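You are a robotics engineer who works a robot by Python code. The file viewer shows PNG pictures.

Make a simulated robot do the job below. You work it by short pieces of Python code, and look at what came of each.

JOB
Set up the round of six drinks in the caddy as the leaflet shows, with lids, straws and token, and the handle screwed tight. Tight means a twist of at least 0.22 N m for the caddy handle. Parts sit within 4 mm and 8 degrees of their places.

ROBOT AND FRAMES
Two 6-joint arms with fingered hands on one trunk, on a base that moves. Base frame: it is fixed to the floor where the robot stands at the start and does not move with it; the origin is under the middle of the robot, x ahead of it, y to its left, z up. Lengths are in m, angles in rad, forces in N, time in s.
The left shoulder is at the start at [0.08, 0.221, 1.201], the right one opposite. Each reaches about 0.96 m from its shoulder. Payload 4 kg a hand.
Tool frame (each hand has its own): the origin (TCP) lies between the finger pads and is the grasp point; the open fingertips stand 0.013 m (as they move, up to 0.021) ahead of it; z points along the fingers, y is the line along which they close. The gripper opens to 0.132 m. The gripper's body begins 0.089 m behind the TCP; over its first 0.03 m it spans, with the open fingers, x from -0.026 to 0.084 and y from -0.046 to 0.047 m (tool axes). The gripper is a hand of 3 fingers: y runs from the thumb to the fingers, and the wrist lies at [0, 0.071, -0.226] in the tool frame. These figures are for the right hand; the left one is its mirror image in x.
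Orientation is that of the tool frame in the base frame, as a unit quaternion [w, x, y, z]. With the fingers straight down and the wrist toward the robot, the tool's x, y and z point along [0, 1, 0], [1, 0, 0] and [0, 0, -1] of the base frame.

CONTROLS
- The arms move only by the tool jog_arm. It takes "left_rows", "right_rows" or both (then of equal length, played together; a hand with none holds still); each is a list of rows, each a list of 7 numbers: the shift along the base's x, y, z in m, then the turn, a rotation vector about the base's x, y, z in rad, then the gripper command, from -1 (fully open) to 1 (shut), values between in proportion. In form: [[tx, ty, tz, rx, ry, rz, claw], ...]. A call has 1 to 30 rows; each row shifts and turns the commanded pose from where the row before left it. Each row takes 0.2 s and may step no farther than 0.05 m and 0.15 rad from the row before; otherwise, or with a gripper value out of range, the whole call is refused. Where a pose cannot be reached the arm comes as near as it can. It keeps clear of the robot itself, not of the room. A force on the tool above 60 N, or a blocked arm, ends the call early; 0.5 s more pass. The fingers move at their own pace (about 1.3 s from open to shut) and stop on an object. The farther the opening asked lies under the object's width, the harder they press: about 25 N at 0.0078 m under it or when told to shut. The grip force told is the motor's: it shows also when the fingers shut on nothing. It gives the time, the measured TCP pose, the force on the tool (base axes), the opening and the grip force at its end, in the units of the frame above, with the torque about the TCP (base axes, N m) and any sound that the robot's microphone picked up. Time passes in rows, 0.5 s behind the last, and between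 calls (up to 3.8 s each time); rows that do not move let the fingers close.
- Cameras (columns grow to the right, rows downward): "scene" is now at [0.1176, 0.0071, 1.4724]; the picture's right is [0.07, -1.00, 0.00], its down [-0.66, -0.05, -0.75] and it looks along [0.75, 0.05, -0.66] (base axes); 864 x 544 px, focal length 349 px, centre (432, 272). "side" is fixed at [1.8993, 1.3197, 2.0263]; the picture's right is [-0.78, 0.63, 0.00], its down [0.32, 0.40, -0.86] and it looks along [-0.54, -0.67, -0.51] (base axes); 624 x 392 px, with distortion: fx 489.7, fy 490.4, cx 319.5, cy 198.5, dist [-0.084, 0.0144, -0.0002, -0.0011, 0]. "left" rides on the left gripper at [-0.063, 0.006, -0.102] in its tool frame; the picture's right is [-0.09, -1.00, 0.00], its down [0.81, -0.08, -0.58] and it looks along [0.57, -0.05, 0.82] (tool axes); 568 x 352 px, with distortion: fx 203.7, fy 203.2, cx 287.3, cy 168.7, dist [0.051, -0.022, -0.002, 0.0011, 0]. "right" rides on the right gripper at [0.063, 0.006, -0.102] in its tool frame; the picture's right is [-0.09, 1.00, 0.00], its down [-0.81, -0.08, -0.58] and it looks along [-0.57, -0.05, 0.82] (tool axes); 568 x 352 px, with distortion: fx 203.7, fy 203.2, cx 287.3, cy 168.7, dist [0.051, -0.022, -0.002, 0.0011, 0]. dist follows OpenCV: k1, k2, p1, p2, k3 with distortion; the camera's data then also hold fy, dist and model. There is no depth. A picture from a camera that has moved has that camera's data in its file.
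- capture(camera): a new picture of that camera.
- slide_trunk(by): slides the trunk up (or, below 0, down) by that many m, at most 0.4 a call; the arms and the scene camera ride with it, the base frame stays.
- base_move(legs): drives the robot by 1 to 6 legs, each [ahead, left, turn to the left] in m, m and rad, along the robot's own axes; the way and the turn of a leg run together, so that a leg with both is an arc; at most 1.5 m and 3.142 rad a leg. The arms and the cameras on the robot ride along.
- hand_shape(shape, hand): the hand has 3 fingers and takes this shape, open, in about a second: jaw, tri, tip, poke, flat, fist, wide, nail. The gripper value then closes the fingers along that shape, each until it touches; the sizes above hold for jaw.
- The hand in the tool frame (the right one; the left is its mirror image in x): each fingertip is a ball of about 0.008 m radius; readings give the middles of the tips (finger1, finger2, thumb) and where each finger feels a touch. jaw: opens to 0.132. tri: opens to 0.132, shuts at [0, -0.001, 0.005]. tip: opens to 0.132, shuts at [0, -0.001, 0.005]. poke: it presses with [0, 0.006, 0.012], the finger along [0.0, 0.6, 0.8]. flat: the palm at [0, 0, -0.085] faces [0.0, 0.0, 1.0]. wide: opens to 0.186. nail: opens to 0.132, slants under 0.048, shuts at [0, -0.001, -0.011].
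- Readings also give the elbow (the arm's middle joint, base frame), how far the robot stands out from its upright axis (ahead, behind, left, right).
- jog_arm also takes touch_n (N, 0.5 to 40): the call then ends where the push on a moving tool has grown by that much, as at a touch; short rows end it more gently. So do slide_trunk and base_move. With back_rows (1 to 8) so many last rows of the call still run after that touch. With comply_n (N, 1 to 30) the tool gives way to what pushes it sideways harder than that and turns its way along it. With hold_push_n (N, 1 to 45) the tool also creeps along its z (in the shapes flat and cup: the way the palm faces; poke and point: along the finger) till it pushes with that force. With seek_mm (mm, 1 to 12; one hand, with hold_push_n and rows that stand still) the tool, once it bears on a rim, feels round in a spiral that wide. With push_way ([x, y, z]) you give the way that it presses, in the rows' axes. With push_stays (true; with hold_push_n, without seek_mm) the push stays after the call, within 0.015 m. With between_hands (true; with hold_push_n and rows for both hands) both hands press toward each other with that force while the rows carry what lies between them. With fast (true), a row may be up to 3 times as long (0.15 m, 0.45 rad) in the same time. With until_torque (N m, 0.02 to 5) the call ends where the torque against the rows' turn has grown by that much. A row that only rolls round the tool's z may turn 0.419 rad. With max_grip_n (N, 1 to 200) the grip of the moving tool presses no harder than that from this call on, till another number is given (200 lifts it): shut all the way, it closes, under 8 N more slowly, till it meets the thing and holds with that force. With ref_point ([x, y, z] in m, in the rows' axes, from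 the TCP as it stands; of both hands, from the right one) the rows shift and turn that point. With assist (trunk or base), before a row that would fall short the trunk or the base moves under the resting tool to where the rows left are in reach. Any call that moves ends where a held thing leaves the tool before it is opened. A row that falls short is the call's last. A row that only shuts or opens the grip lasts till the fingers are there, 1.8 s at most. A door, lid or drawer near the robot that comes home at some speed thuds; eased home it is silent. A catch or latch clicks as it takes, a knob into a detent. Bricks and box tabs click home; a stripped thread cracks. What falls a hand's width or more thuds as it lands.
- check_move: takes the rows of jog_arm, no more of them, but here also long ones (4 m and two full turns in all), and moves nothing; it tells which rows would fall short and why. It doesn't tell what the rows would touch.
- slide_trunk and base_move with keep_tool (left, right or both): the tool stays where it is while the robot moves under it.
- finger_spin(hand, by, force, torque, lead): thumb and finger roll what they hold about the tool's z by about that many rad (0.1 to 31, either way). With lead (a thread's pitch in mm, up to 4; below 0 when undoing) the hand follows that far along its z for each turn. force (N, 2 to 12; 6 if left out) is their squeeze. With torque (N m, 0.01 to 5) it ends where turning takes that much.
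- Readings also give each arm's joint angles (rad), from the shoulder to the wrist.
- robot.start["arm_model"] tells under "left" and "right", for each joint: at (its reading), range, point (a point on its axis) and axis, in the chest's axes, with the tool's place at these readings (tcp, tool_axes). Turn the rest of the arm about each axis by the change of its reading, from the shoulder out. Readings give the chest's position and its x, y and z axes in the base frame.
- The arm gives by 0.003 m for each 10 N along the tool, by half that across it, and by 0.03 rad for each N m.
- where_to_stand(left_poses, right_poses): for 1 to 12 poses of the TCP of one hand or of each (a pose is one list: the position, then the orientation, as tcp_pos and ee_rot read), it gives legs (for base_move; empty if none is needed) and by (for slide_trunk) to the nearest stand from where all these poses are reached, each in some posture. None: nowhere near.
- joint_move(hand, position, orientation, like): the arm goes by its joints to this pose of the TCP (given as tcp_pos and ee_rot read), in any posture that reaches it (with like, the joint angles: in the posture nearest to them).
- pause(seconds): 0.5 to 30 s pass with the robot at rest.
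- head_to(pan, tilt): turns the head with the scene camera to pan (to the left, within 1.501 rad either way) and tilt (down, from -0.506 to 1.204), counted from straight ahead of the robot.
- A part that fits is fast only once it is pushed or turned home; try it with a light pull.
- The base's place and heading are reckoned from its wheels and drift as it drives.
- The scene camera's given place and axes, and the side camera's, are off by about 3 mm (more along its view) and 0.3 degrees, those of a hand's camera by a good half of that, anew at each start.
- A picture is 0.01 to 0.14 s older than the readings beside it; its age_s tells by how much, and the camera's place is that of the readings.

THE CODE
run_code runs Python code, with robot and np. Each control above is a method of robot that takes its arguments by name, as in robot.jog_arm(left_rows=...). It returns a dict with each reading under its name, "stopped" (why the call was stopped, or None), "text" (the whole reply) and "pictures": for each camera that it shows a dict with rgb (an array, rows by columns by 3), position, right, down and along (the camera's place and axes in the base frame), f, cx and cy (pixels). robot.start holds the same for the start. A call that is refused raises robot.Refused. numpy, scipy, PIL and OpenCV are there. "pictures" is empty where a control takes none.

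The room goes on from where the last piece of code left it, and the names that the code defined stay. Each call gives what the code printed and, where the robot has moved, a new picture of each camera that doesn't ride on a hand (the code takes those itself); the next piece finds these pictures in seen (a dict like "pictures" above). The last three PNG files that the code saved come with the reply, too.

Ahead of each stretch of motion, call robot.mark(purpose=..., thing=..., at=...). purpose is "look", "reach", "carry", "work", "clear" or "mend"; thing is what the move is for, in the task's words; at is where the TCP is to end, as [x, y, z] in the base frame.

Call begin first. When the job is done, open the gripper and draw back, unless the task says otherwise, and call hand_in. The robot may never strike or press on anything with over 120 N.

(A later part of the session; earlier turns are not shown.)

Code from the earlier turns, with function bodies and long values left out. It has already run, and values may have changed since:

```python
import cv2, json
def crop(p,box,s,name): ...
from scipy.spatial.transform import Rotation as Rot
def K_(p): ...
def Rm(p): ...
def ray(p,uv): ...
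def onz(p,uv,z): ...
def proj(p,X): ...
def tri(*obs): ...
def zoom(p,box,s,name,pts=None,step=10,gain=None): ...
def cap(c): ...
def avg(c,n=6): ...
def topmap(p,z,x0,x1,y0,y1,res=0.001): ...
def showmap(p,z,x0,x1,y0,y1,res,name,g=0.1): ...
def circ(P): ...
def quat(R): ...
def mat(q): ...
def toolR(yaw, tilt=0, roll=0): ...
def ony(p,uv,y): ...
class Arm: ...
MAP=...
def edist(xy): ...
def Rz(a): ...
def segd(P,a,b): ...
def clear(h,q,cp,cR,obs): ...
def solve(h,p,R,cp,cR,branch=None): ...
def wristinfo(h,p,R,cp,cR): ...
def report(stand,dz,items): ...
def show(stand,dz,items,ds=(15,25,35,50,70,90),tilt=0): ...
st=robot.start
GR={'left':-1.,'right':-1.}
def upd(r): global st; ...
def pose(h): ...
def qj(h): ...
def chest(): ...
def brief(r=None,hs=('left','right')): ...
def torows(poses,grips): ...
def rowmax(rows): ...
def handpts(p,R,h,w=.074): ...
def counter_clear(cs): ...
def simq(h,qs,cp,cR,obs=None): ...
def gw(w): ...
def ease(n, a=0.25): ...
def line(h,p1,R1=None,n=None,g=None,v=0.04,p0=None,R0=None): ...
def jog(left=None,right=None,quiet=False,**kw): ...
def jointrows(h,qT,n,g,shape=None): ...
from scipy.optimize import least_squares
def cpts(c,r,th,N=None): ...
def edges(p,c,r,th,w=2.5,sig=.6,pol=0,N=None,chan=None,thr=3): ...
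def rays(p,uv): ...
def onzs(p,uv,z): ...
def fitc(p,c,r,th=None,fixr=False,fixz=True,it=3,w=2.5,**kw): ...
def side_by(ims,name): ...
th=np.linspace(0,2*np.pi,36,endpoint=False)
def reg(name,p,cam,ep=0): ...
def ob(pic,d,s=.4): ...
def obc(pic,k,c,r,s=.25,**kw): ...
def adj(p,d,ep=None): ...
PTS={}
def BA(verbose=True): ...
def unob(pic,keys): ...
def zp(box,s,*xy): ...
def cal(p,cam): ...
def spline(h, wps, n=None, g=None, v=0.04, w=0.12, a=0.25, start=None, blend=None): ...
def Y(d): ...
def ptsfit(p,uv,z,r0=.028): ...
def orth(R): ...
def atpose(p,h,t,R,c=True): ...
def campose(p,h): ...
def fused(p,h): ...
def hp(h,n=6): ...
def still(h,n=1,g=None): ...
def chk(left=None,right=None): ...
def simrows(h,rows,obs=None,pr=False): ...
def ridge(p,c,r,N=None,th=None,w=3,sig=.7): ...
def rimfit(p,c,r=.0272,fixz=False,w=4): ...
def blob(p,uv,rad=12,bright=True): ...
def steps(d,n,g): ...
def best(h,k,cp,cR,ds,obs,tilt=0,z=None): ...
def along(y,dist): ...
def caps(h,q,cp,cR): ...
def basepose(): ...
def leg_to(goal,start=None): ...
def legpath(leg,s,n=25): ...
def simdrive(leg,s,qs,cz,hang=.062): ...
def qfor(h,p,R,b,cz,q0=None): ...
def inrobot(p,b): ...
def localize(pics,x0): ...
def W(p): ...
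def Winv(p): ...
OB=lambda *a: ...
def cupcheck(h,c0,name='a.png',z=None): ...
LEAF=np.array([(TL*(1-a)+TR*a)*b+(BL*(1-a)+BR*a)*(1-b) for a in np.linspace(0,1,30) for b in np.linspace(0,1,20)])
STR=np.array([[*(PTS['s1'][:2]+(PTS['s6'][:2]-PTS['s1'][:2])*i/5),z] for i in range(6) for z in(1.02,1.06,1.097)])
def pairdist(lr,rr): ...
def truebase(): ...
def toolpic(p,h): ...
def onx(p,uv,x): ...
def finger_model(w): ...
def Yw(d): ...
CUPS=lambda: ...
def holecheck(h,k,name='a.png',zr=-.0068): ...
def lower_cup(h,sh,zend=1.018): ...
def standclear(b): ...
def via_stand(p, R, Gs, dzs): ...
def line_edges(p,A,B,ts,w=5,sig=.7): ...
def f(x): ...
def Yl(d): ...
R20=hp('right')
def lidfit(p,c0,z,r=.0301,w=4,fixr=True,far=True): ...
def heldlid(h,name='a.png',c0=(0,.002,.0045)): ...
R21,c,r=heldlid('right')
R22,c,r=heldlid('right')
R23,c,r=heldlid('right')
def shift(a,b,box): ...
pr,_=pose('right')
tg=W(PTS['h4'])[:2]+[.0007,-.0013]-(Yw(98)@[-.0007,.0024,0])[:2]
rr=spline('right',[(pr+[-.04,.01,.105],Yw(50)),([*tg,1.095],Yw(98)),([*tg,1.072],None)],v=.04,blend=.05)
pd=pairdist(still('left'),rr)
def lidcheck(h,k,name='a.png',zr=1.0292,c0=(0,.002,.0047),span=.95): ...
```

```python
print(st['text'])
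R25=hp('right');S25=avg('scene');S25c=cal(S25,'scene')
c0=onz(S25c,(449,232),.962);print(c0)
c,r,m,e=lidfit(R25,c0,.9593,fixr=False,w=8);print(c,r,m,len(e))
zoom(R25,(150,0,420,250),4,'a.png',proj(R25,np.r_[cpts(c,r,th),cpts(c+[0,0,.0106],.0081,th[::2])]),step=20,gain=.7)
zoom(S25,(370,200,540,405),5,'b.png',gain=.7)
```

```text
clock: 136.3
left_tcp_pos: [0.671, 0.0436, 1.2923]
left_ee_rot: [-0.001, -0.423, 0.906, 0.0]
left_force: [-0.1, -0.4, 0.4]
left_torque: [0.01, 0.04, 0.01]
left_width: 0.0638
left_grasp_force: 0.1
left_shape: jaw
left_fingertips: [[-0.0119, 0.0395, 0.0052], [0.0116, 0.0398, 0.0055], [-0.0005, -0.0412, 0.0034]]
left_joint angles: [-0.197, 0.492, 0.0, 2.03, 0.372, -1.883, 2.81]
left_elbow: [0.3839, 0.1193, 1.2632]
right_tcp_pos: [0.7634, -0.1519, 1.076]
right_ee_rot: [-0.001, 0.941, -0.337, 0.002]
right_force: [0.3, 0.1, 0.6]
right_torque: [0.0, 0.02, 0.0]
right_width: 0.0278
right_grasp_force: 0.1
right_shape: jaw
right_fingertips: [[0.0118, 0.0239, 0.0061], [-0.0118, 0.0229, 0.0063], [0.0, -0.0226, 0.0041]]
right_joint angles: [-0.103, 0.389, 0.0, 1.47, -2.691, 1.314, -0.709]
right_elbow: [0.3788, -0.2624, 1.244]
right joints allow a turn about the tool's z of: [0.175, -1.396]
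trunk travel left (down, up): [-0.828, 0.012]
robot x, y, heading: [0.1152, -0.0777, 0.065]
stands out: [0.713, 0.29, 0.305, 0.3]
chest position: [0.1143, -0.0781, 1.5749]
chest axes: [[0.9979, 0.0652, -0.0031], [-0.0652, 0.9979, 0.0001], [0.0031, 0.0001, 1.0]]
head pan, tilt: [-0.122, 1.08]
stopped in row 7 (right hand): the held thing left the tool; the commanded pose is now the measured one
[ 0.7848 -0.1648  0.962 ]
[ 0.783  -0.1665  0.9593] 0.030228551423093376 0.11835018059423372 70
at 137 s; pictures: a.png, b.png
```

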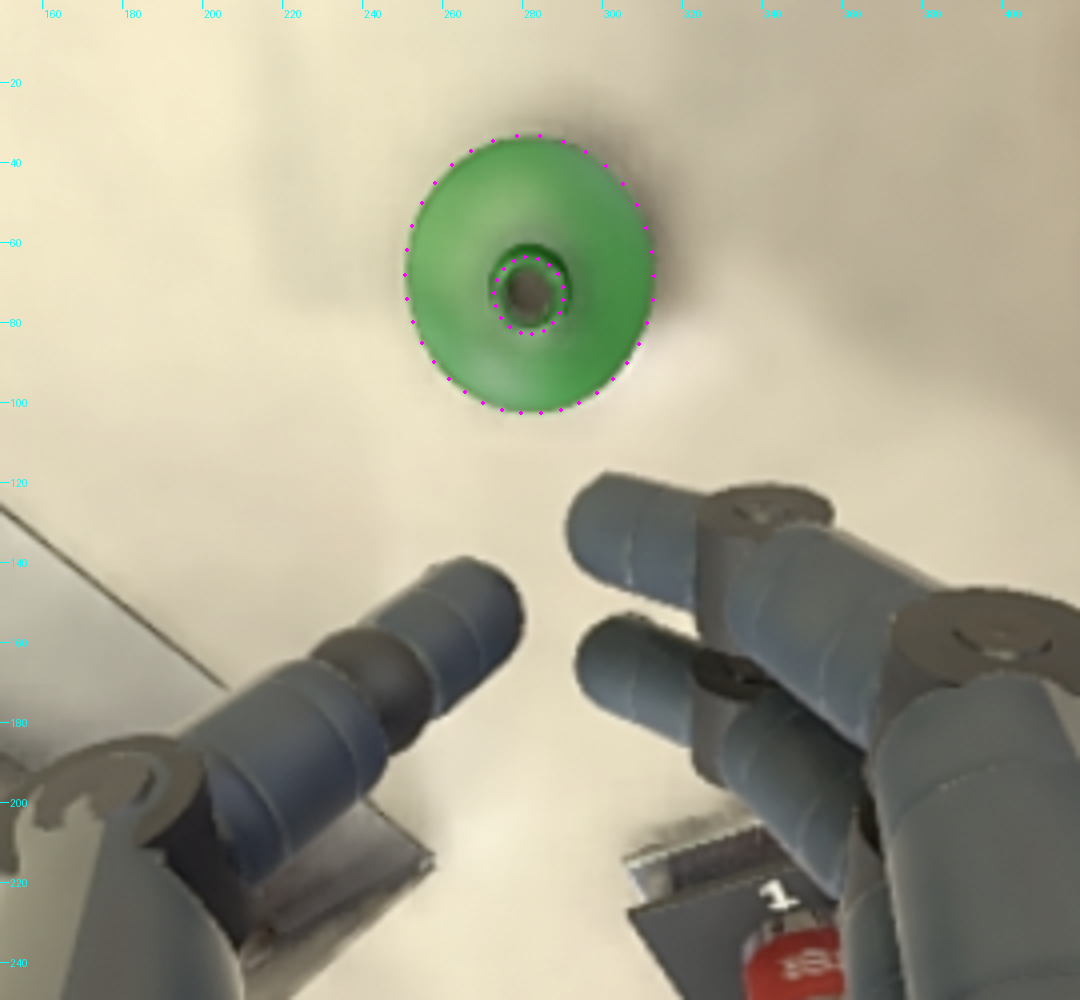

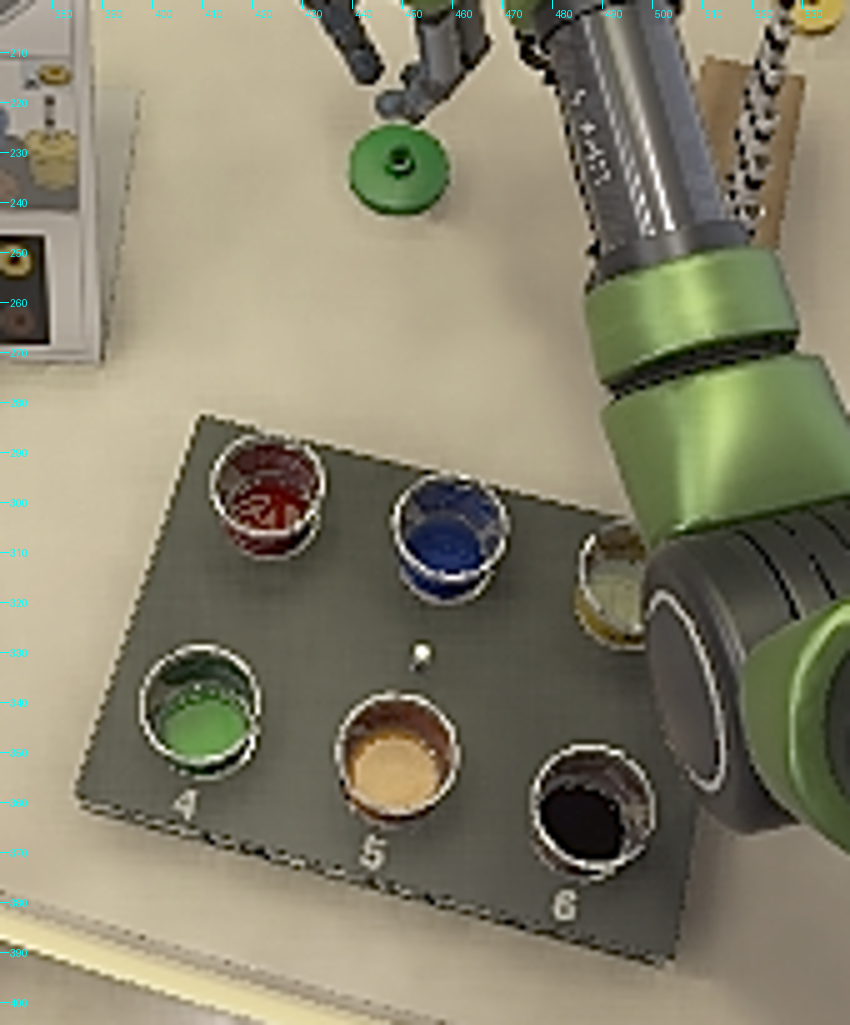

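```python
t=R25['t'];Rg=Yw(48);tg=c[:2]-(Rg@[0,.0023,0])[:2];g=gw(.028)
robot.mark(purpose='mend',thing='green lid',at=[*tg,.973])
d=np.r_[tg,.984]-t;pr,Rr=pose('right')
jog(right=spline('right',[(pr+d+[0,0,.035],Rg@R25['R'].T@Rr),(pr+d,None)],g=g,v=.035),quiet=True)
R26=hp('right');c,r,m,e=lidfit(R26,c,.9593,fixr=False,w=4);o=R26['R'].T@(c-R26['t']);print(c,r,m,len(e),o)
d=R26['R']@[o[0],o[1]-.0023,0]
jog(right=steps([d[0],d[1],-.004],1,g)+steps([0,0,-.012],4,g),touch_n=3)
R26=hp('right');print(R26['t'],st['right_fingertips'])
zoom(R26,(190,80,390,230),5.5,'a.png',step=20,gain=.7)
```

```text
[ 0.7829 -0.1659  0.9593] 0.03034069605695416 0.1114602903406238 42 [-0.0004  0.0026  0.024 ]
t 139.8 stopped: stopped in row 4 (right hand): the force on the tool changed by as much as was asked; the commanded pose now lies on the row's line, as far along as the tool got | base [0.1154, -0.0777, 0.065] chest z 1.5749
  right [0.7841, -0.1641, 0.9759] yaw 45.8 z [-0.003 -0.001 -1.   ] F [-0.1, -0.1, 0.9] T [0.0, 0.0, 0.01] w 0.0273 g 0.1 q [-0.082  0.429  1.117 -2.665  1.011 -0.796]
  + right joints allow a turn about the tool's z of [0.175, -1.222]
  + stopped in row 4 (right hand) the force on the tool changed by as much as was asked; the commanded pose now lies on the row's line, as far along as the tool got
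[ 0.7834 -0.1639  0.9756] [[0.0128, 0.0218, 0.0051], [-0.0114, 0.0224, 0.0061], [0.0, -0.0226, 0.0041]]
at 140 s; pictures: scene, side, a.png
```

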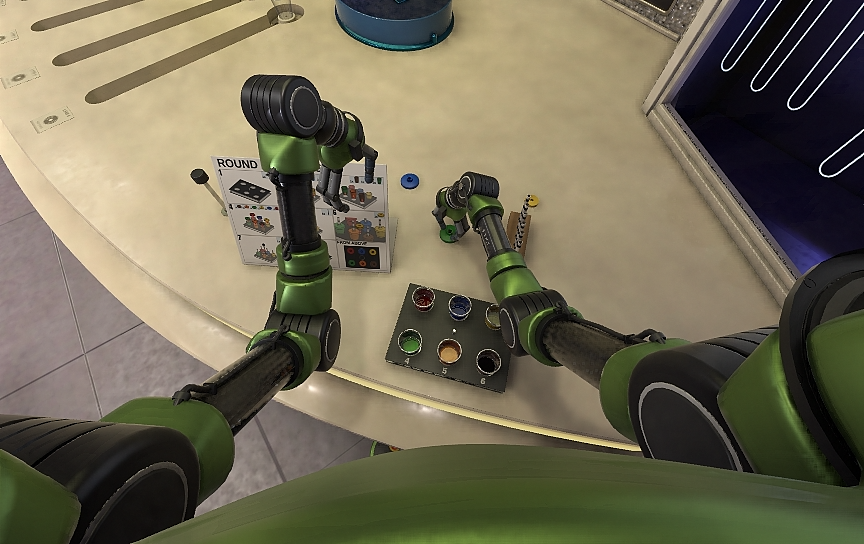

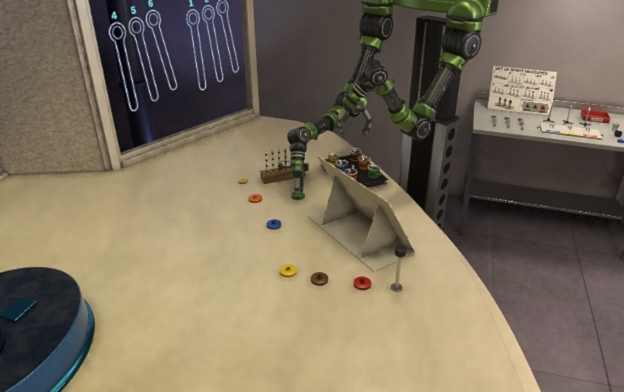

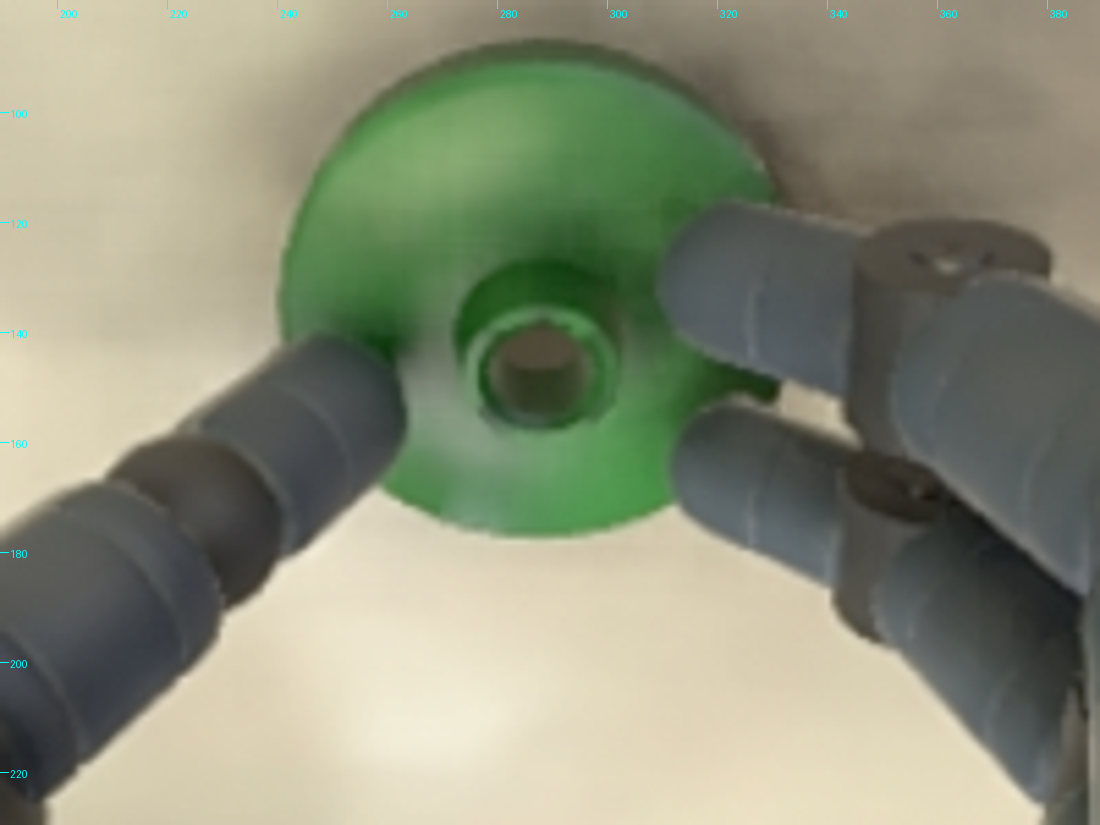

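```python
jog(right=still('right',2,gw(.028))+still('right',1,1.),max_grip_n=8,hold_push_n=3);print(st['right_fingertips'])
R27=hp('right')
jog(right=[[0,0,.004,0,0,0,1.],[0,0,.006,0,0,0,1.]]);print(st['right_fingertips'])
R28,c,r=heldlid('right',c0=(0,.002,.016))
```

```text
t 140.9 stopped: None | base [0.1154, -0.0777, 0.065] chest z 1.5768
  right [0.7855, -0.1646, 0.976] yaw 45.8 z [ 0. -0. -1.] F [0.0, 0.0, 4.5] T [0.02, -0.04, -0.01] w 0.0105 g 0.0 q [-0.082  0.433  1.11  -2.663  1.005 -0.799]
  + left_mean force [0.1, -0.08, 0.19]
  + right_mean force [-0.2, 0.17, 3.45]
  + right_touch [[0.0105, 0.012, 0.0139], None, [-0.0008, -0.0132, 0.0118]]
  + right joints allow a turn about the tool's z of [0.175, -1.222]
[[0.0127, 0.013, 0.0058], [-0.0118, 0.0152, 0.005], [0.0003, -0.0155, 0.0045]]
t 142.1 stopped: None | base [0.1154, -0.0777, 0.065] chest z 1.5756
  right [0.785, -0.1653, 0.983] yaw 45.8 z [-0.003 -0.001 -1.   ] F [-0.5, 0.1, 0.2] T [-0.01, -0.04, 0.02] w 0.0095 g 5.8 q [-0.08   0.426  1.143 -2.67   1.033 -0.785]
  + right_touch [[0.0061, 0.0075, 0.0068], [-0.0071, 0.0037, 0.0058], [0.0003, -0.0083, 0.0054]]
  + right joints allow a turn about the tool's z of [0.175, -1.396]
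[[0.0124, 0.0108, 0.0048], [-0.0121, 0.0087, 0.0049], [0.0003, -0.0155, 0.0045]]
lid [ 0.7823 -0.1655  0.9673] 0.0306 0.14 49 tool [-0.0011  0.0011  0.016 ]
at 142 s; pictures: scene, side, a.png
```

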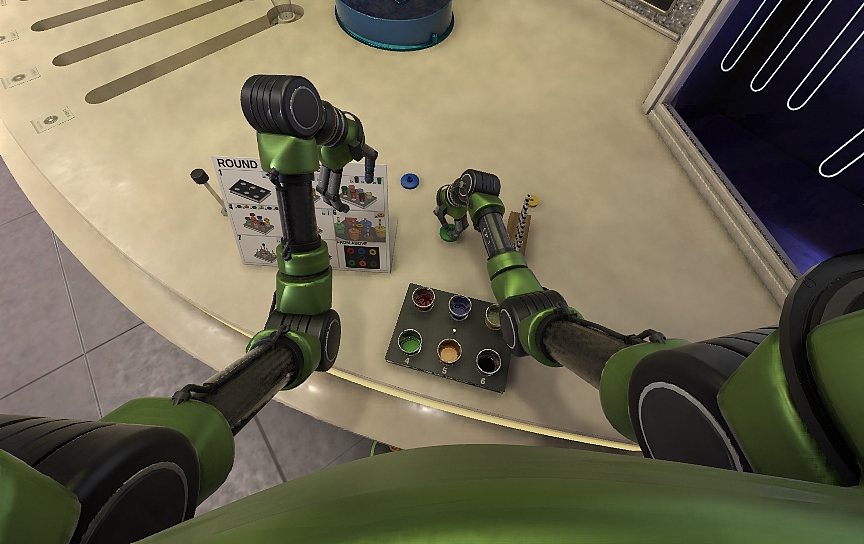

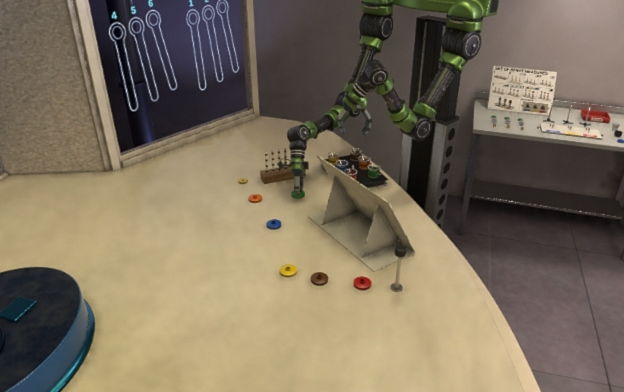

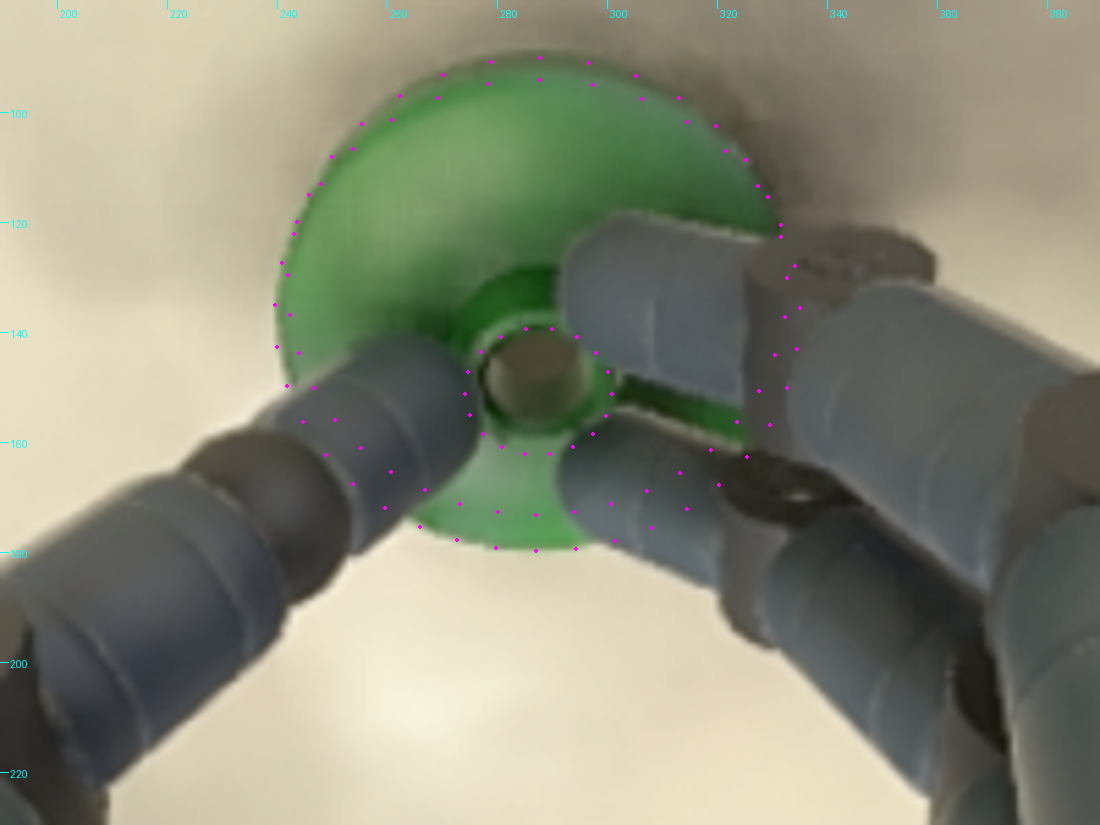

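```python
def lidpose(p,c0,n0=(0,0),name='a.png',arcs=None,show=True,w0=3):
    # c0: centre of the top edge circle. returns centre, normal
    cam=p['position']-np.array(c0);a=np.arctan2(cam[1],cam[0])
    arcs=arcs or [(.0301,-.0083,np.r_[np.linspace(-.8,.8,17)]),(.0301,0,np.r_[np.linspace(1.0,2.1,10),-np.linspace(1.0,2.1,10),np.linspace(2.2,2*np.pi-2.2,22)]),(.0098,.0022,np.linspace(-1.1,1.1,14)),(.0083,.0098,np.linspace(-.9,.9,10))]
    x=np.r_[c0,n0];keep=None
    for it in range(4):
        N=Rot.from_rotvec([x[3],x[4],0]).as_matrix();E=[]
        for r,dz,ths in arcs:
            e=edges(p,x[:3]+N[:,2]*dz,r,a+ths,w=w0 if it==0 else 1.6,N=N,thr=5)
            if len(e):
                uv=np.round(e).astype(int);cc=proj(p,x[:3]+N[:,2]*dz)[0];inn=np.round(e+3*(cc-e)/np.linalg.norm(cc-e,axis=1)[:,None]).astype(int)
                col=p['rgb'][inn[:,1],inn[:,0]].astype(float)
                if r>.02 and dz==0:
                    ref=np.median(col/col.sum(1,keepdims=True),0) if LIDCOL is None else LIDCOL
                    e=e[np.linalg.norm(col/col.sum(1,keepdims=True)-ref,axis=1)<.09]
            E.append(e)
        def f(x):
            N=Rot.from_rotvec([x[3],x[4],0]).as_matrix();o=[]
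            for (r,dz,_),e in zip(arcs,E):
                if not len(e):continue
                v=rays(p,e);c=x[:3]+N[:,2]*dz;P=p['position']+v*((c-p['position'])@N[:,2]/(v@N[:,2]))[:,None];o.append((np.linalg.norm(P-c,axis=1)-r)*1000)
            return np.concatenate(o)
        s=least_squares(f,x,loss='cauchy',f_scale=.2,x_scale=[.001]*3+[.03]*2);x=s.x
    N=Rot.from_rotvec([x[3],x[4],0]).as_matrix()
    print('lid centre',x[:3],'tool',p['R'].T@(x[:3]-p['t']),'normal',N[:,2],'tilt %.1f'%np.degrees(np.hypot(x[3],x[4])),'normal in tool',p['R'].T@N[:,2],'res',np.median(np.abs(s.fun)).round(2),[len(e) for e in E])
    if show:return x[:3],N,zoom(p,(220,75,360,205),5,name,np.r_[tuple(proj(p,cpts(x[:3]+N[:,2]*dz,r,th[::1 if r>.02 else 2],N)) for r,dz,_ in arcs)],gain=.7)
    return x[:3],N,None
LIDCOL=None
ims=[]
for p,z in((R20,.0045),(R23,.0045),(R26,.0165),(R28,.016)):
    ims.append(lidpose(p,p['t']+p['R']@[-.0005,.002,z],name=None)[2])
side_by(ims[:2],'a.png');side_by(ims[2:],'b.png')
```

```text
lid centre [ 0.8175 -0.1706  0.9606] tool [-0.0007  0.002   0.0031] normal [-0.0011 -0.0015  1.    ] tilt 0.1 normal in tool [ 0.0029  0.0131 -0.9999] res 0.1 [15, 38, 14, 10]
lid centre [ 0.8177 -0.172   0.9771] tool [-0.0004  0.0024  0.0042] normal [0.0042 0.0015 1.    ] tilt 0.3 normal in tool [-0.0023  0.0004 -1.    ] res 0.11 [14, 35, 14, 10]
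lid centre [ 0.7833 -0.1663  0.9609] tool [0.0016 0.0017 0.0147] normal [0.0028 0.0025 1.    ] tilt 0.2 normal in tool [-0.0008 -0.0015 -1.    ] res 0.08 [16, 19, 11, 10]
lid centre [ 0.7832 -0.1668  0.9684] tool [0.0005 0.0014 0.0149] normal [ 0.0191 -0.0492  0.9986] tilt 3.0 normal in tool [ 0.0468  0.0238 -0.9986] res 0.11 [16, 16, 9, 7]
at 142 s; pictures: a.png, b.png
```

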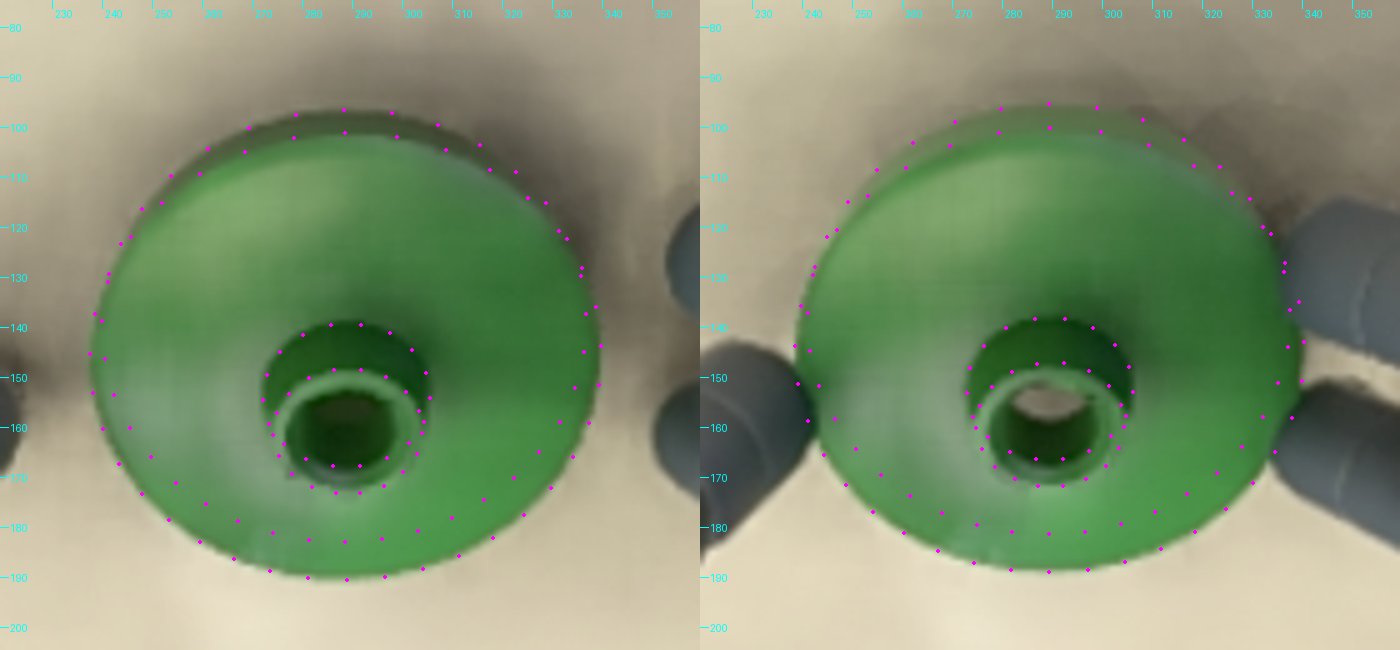

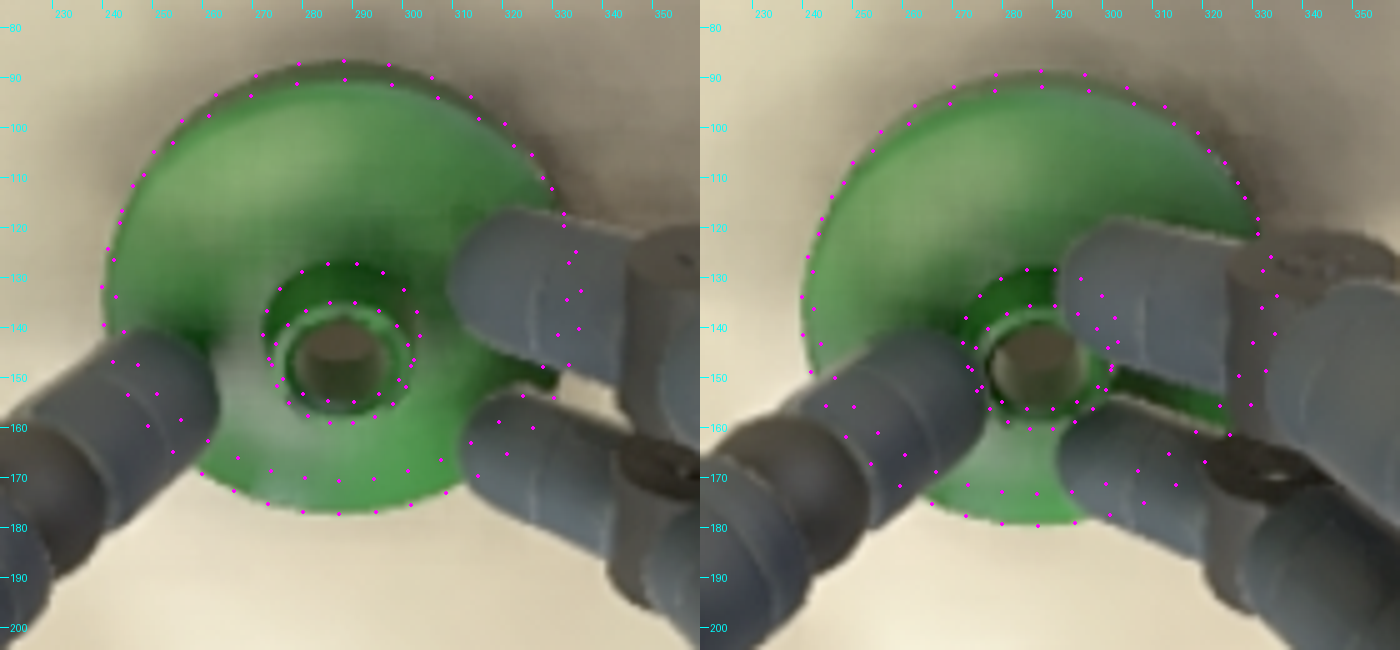

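```python
pr,Rr=pose('right')
robot.mark(purpose='carry',thing='green lid',at=W([*MAP['h4'],1.045]).tolist())
jog(right=spline('right',[([.675,-.125,1.0],Yw(62))],v=.03))
R29=hp('right');c,N,im=lidpose(R29,R29['t']+R29['R']@[0.0005,.0014,.015]);print(st['right_fingertips'])
```

```text
t 143.9 stopped: None | base [0.1154, -0.0777, 0.065] chest z 1.576
  right [0.6727, -0.1249, 1.0009] yaw 60.0 z [-0.     0.006 -1.   ] F [0.3, 0.4, 0.2] T [-0.01, 0.01, 0.04] w 0.0092 g 6.1 q [-0.176  0.164  1.566 -2.625  1.241 -0.853]
  + right_touch [[0.0066, 0.0053, 0.0072], [-0.0067, 0.0036, 0.006], [-0.0005, -0.0075, 0.0061]]
  + right joints allow a turn about the tool's z of [0.349, -1.396]
lid centre [ 0.6726 -0.126   0.9843] tool [0.0002 0.0008 0.0164] normal [ 0.029  -0.1045  0.9941] tilt 6.2 normal in tool [ 0.0756  0.0705 -0.9946] res 0.13 [17, 13, 9, 4]
[[0.0124, 0.0108, 0.0048], [-0.0121, 0.0087, 0.0049], [0.0, -0.0141, 0.003]]
at 144 s; pictures: scene, side, a.png
```

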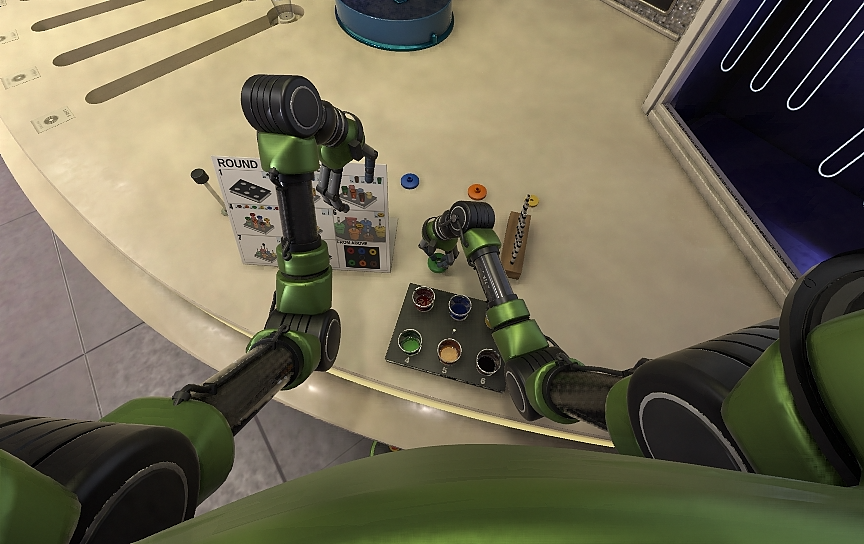

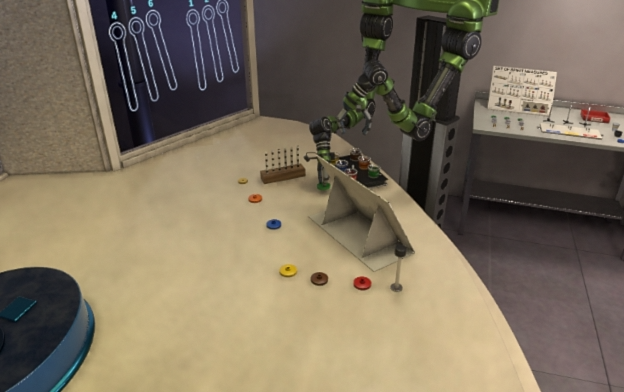

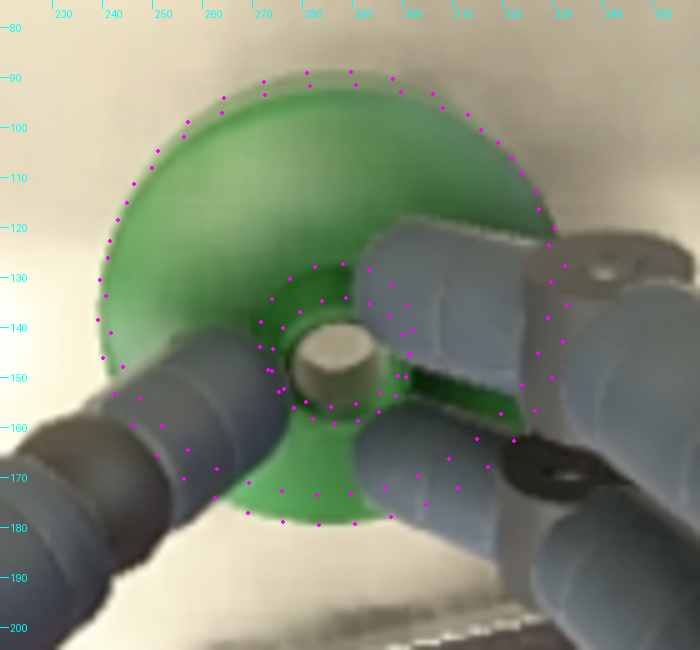

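```python
robot.mark(purpose='mend',thing='green lid',at=[.673,-.125,.976])
jog(right=steps([0,0,-.016],2,1.),quiet=True)
jog(right=steps([0,0,-.011],3,1.),touch_n=3)
jog(right=still('right',1,gw(.026))+[[0,0,.008,0,0,0,gw(.03)]],quiet=True)
upd(robot.hand_shape(shape='nail',hand='right'));GR['right']=-1.;brief(hs=['right']);print(st['right_fingertips'])
jog(right=still('right',1,gw(.032)));print(st['right_fingertips'])
R30=hp('right');zoom(R30,(130,60,450,280),3.8,'a.png',step=20,gain=.7)
```

```text
t 146.2 stopped: stopped in row 3 (right hand): the force on the tool changed by as much as was asked; the commanded pose now lies on the row's line, as far along as the tool got | base [0.1154, -0.0777, 0.065] chest z 1.576
  right [0.6745, -0.1255, 0.9762] yaw 60.0 z [-0.002  0.007 -1.   ] F [-1.1, -0.3, 1.4] T [-0.02, 0.0, -0.03] w 0.009 g 6.1 q [-0.176  0.166  1.489 -2.611  1.18  -0.892]
  + right_touch [[0.0067, 0.0057, 0.0059], [-0.0071, 0.004, 0.0061], [-0.0001, -0.0073, 0.0063]]
  + right joints allow a turn about the tool's z of [0.349, -1.571]
  + stopped in row 3 (right hand) the force on the tool changed by as much as was asked; the commanded pose now lies on the row's line, as far along as the tool got
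t 148.9 stopped: None | base [0.1154, -0.0777, 0.065] chest z 1.576
  right [0.6728, -0.1243, 0.9839] yaw 60.0 z [-0.002  0.007 -1.   ] F [0.4, 0.4, 0.2] T [-0.02, 0.01, -0.04] w 0.1318 g 0.2 q [-0.176  0.162  1.517 -2.615  1.199 -0.878]
[[0.012, 0.0732, 0.0059], [-0.0119, 0.0728, 0.0056], [0.0004, -0.0739, 0.0053]]
t 151.3 stopped: None | base [0.1154, -0.0777, 0.065] chest z 1.576
  right [0.6728, -0.1243, 0.9839] yaw 60.0 z [-0.002  0.007 -1.   ] F [0.1, 0.6, 0.6] T [-0.02, -0.01, -0.02] w 0.0326 g 0.0 q [-0.176  0.162  1.517 -2.615  1.199 -0.878]
  + left_mean force [0.07, 0.15, -0.05]
  + right_mean force [-0.14, 0.16, 0.13]
  + right joints allow a turn about the tool's z of [0.349, -1.396]
[[0.0114, 0.0246, -0.0122], [-0.0115, 0.0244, -0.0117], [0.0002, -0.0234, -0.0132]]
at 151 s; pictures: scene, side, a.png
```

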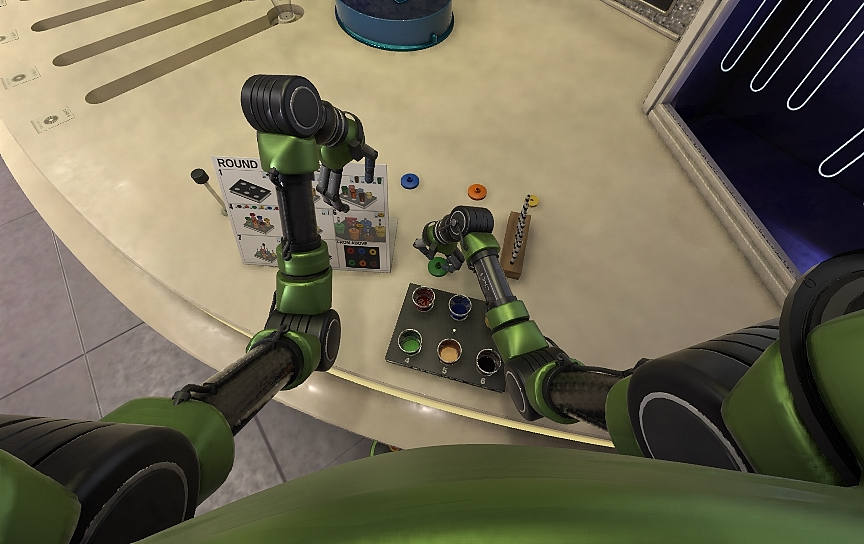

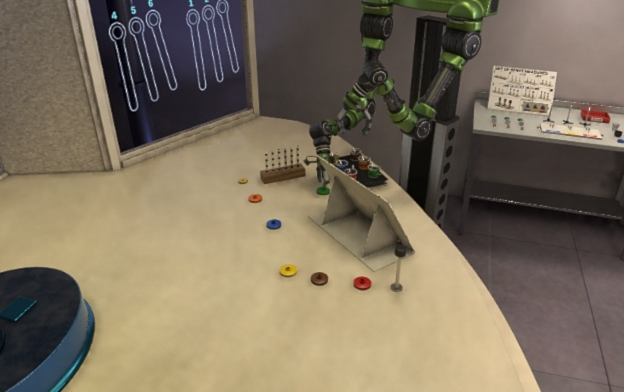

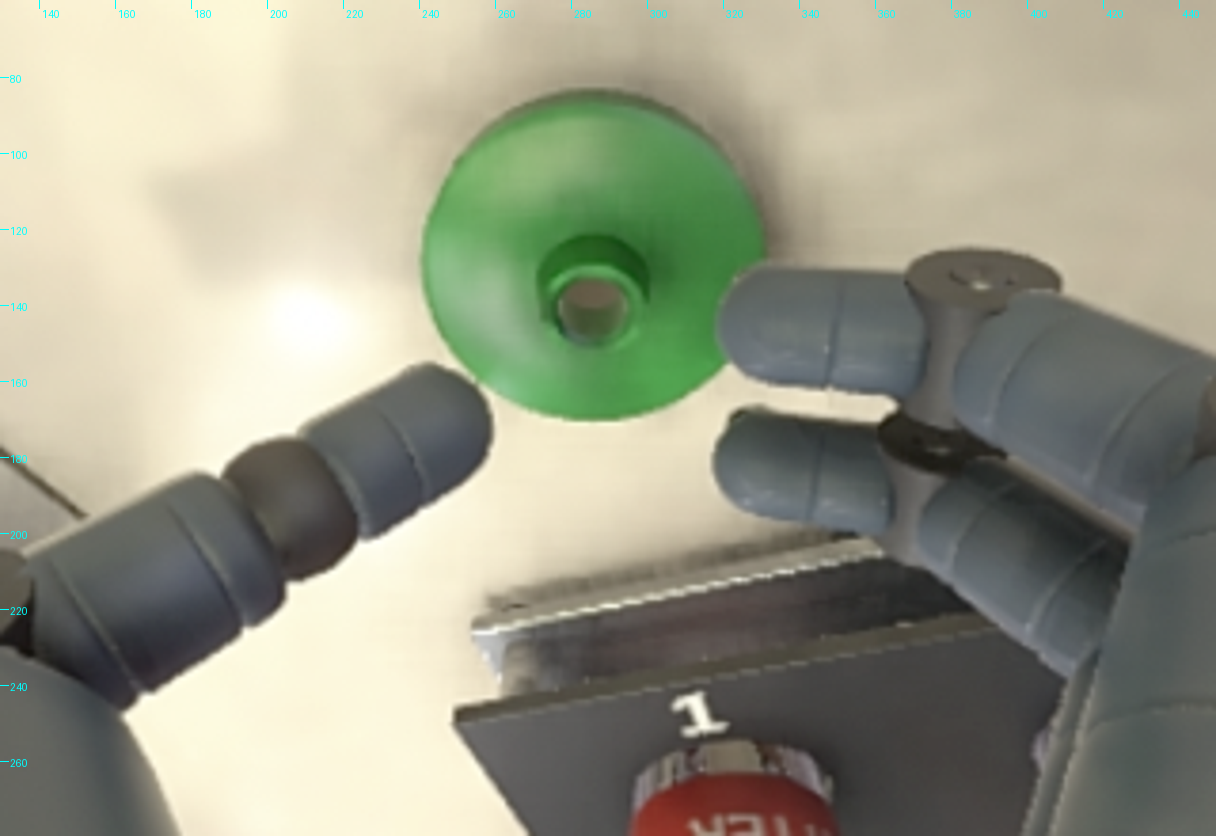

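```python
T=toolpic(R30,'right');print([onx(T,uv,x).round(4) for uv,x in zip(zp((130,60),3.8,(983,280),(937,443),(290,510)),(.021,-.003,.004))])
c30,N,_=lidpose(R30,R30['t']+R30['R']@[0,.001,.024],show=False)
jog(right=still('right',1,gw(.066)),quiet=True);print(st['right_width'],st['right_fingertips'])
R31=hp('right');zoom(R31,(130,60,450,280),3.8,'a.png',step=20,gain=.7)
S31=avg('scene');zoom(S31,(405,215,475,290),12,'b.png',gain=.7)
```

```text
[array([ 0.021 ,  0.0443, -0.0248]), array([-0.003 ,  0.0441, -0.0223]), array([ 0.004 , -0.0344, -0.0346])]
lid centre [ 0.6737 -0.1254  0.9605] tool [0.0019 0.0004 0.0233] normal [ 0.0048 -0.0151  0.9999] tilt 0.9 normal in tool [ 0.0079  0.0061 -1.    ] res 0.09 [17, 30, 14, 10]
0.0659 [[0.0115, 0.04, 0.0014], [-0.0119, 0.0411, 0.0016], [-0.0001, -0.0422, -0.0005]]
at 152 s; pictures: scene, side, a.png, b.png
```

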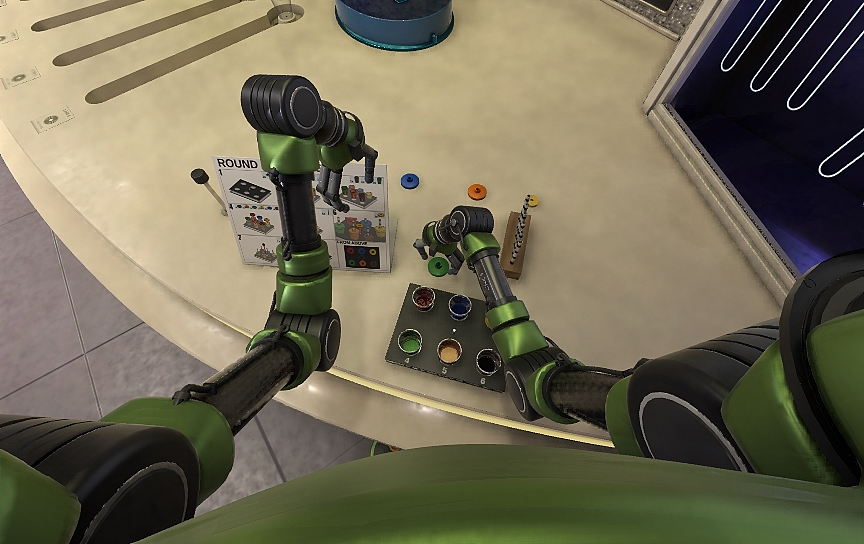

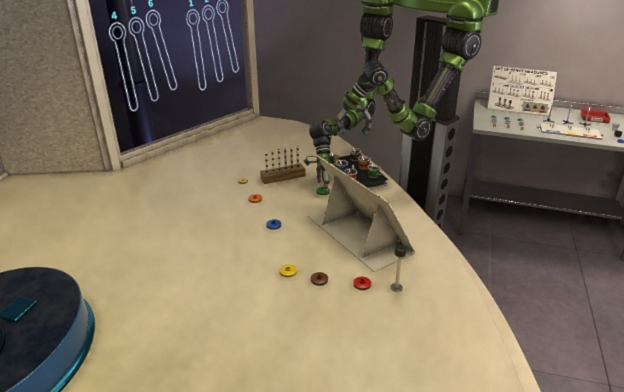

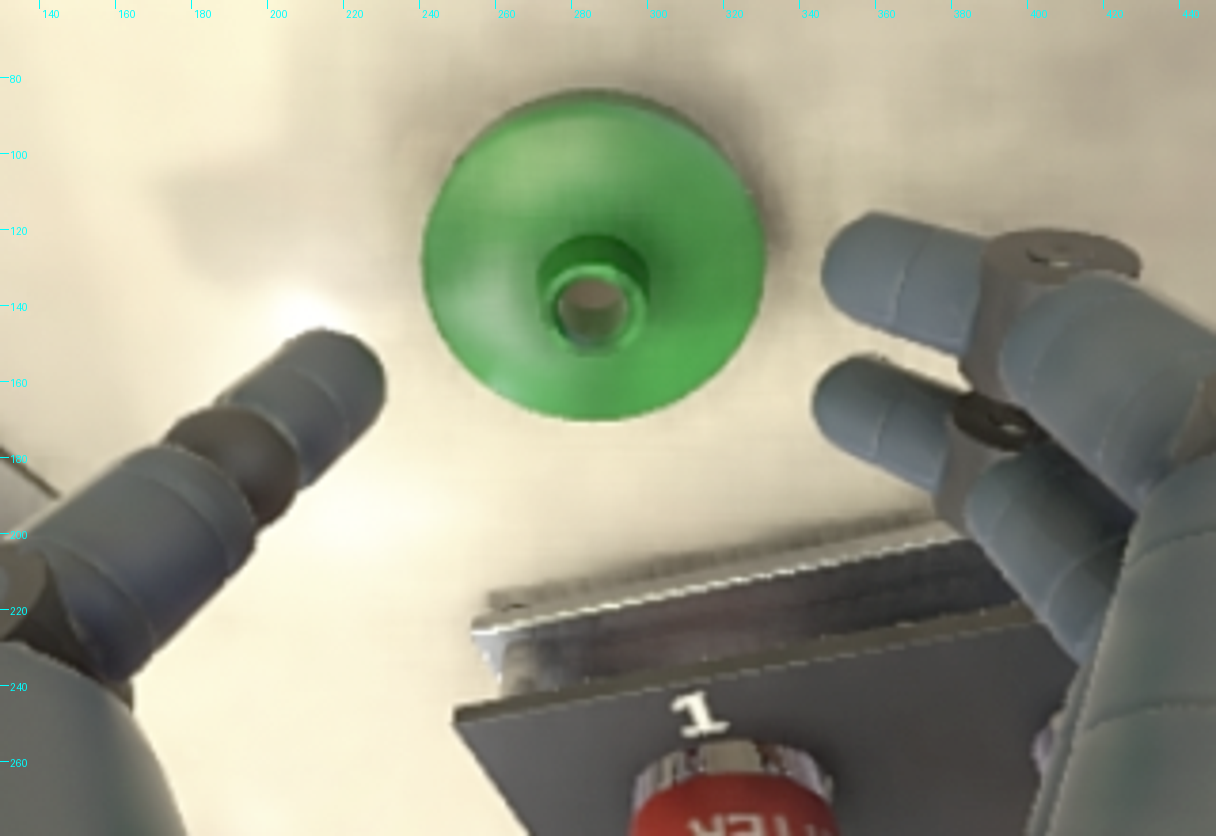

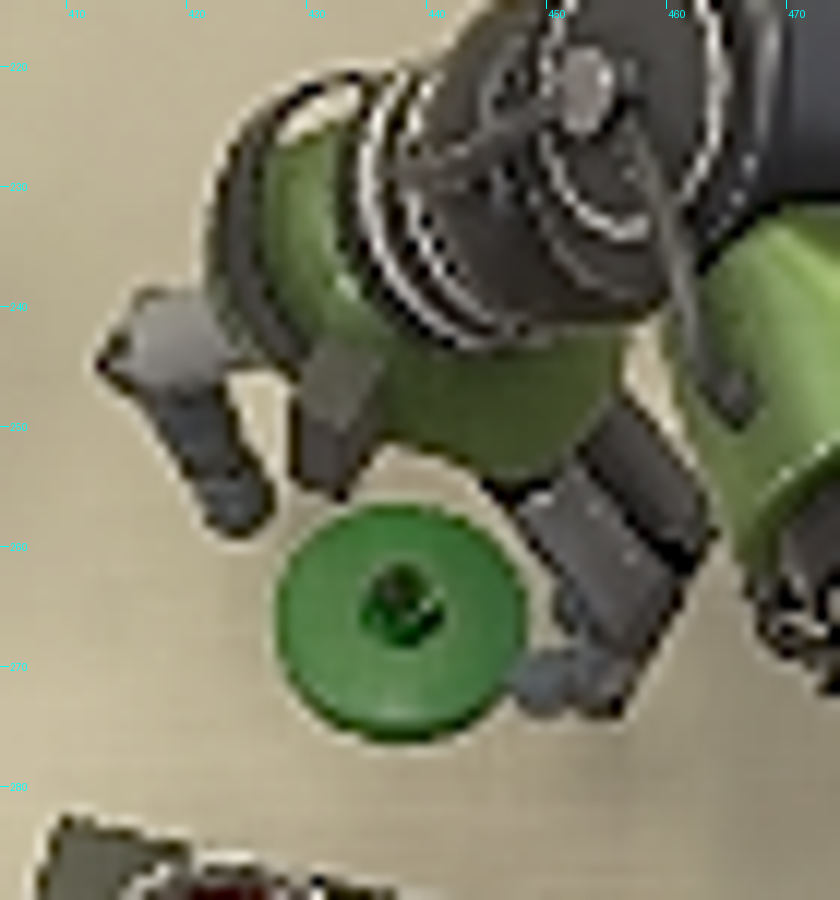

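```python
R=R31['R'];d=R@[.0012,-.0012,0];g=gw(.028);rv=Rot.from_matrix(Yw(62)@R.T).as_rotvec()
jog(right=still('right',1,g)+[[d[0]/2,d[1]/2,-.009,*map(float,rv/2),g]]*2,quiet=True)
jog(right=steps([0,0,-.012],4,g),touch_n=3)
R32=hp('right');lidpose(R32,R32['t']+R32['R']@[0,.001,0],show=False)
jog(right=still('right',1,1.)+still('right',4,1.),max_grip_n=3,hold_push_n=3);print(st['right_fingertips'])
R33=hp('right');c,N,im=lidpose(R33,R33['t']+R33['R']@[0,.001,0])
```

```text
t 155.7 stopped: stopped in row 4 (right hand): the force on the tool changed by as much as was asked; the commanded pose now lies on the row's line, as far along as the tool got | base [0.1154, -0.0777, 0.065] chest z 1.5759
  right [0.6773, -0.124, 0.9591] yaw 60.0 z [ 0.006 -0.002 -1.   ] F [0.1, 0.3, 1.9] T [0.05, -0.03, 0.0] w 0.0282 g 0.1 q [-0.18   0.173  1.433 -2.609  1.131 -0.918]
  + right_touch [None, None, [-0.0046, -0.0218, -0.0017]]
  + right joints allow a turn about the tool's z of [0.349, -1.745]
  + stopped in row 4 (right hand) the force on the tool changed by as much as was asked; the commanded pose now lies on the row's line, as far along as the tool got
lid centre [ 0.6753 -0.1263  0.9603] tool [-0.0003  0.0026 -0.001 ] normal [ 0.011  -0.0188  0.9998] tilt 1.2 normal in tool [ 0.024   0.009  -0.9997] res 0.09 [17, 15, 13, 8]
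t 157.9 stopped: None | base [0.1154, -0.0777, 0.065] chest z 1.5758
  right [0.6759, -0.1251, 0.959] yaw 60.0 z [ 0.006 -0.002 -1.   ] F [-0.7, -0.1, 1.4] T [0.0, -0.01, 0.02] w 0.0103 g 2.7 q [-0.182  0.171  1.433 -2.611  1.131 -0.916]
  + left_mean force [0.18, -0.03, -0.02]
  + right_mean force [-0.1, -0.3, 2.56]
  + right_touch [[0.0073, 0.0107, -0.0036], [-0.0068, 0.0107, -0.0032], [-0.0011, -0.0048, -0.0073]]
  + right joints allow a turn about the tool's z of [0.349, -1.745]
[[0.0122, 0.0164, -0.0109], [-0.012, 0.0163, -0.0113], [-0.0005, -0.0106, -0.0114]]
lid centre [ 0.6762 -0.1266  0.9617] tool [ 0.0016  0.0012 -0.0026] normal [-0.0652  0.0527  0.9965] tilt 4.8 normal in tool [-0.0766 -0.0141 -0.997 ] res 0.19 [8, 8, 5, 5]
at 158 s; pictures: scene, side, a.png
```

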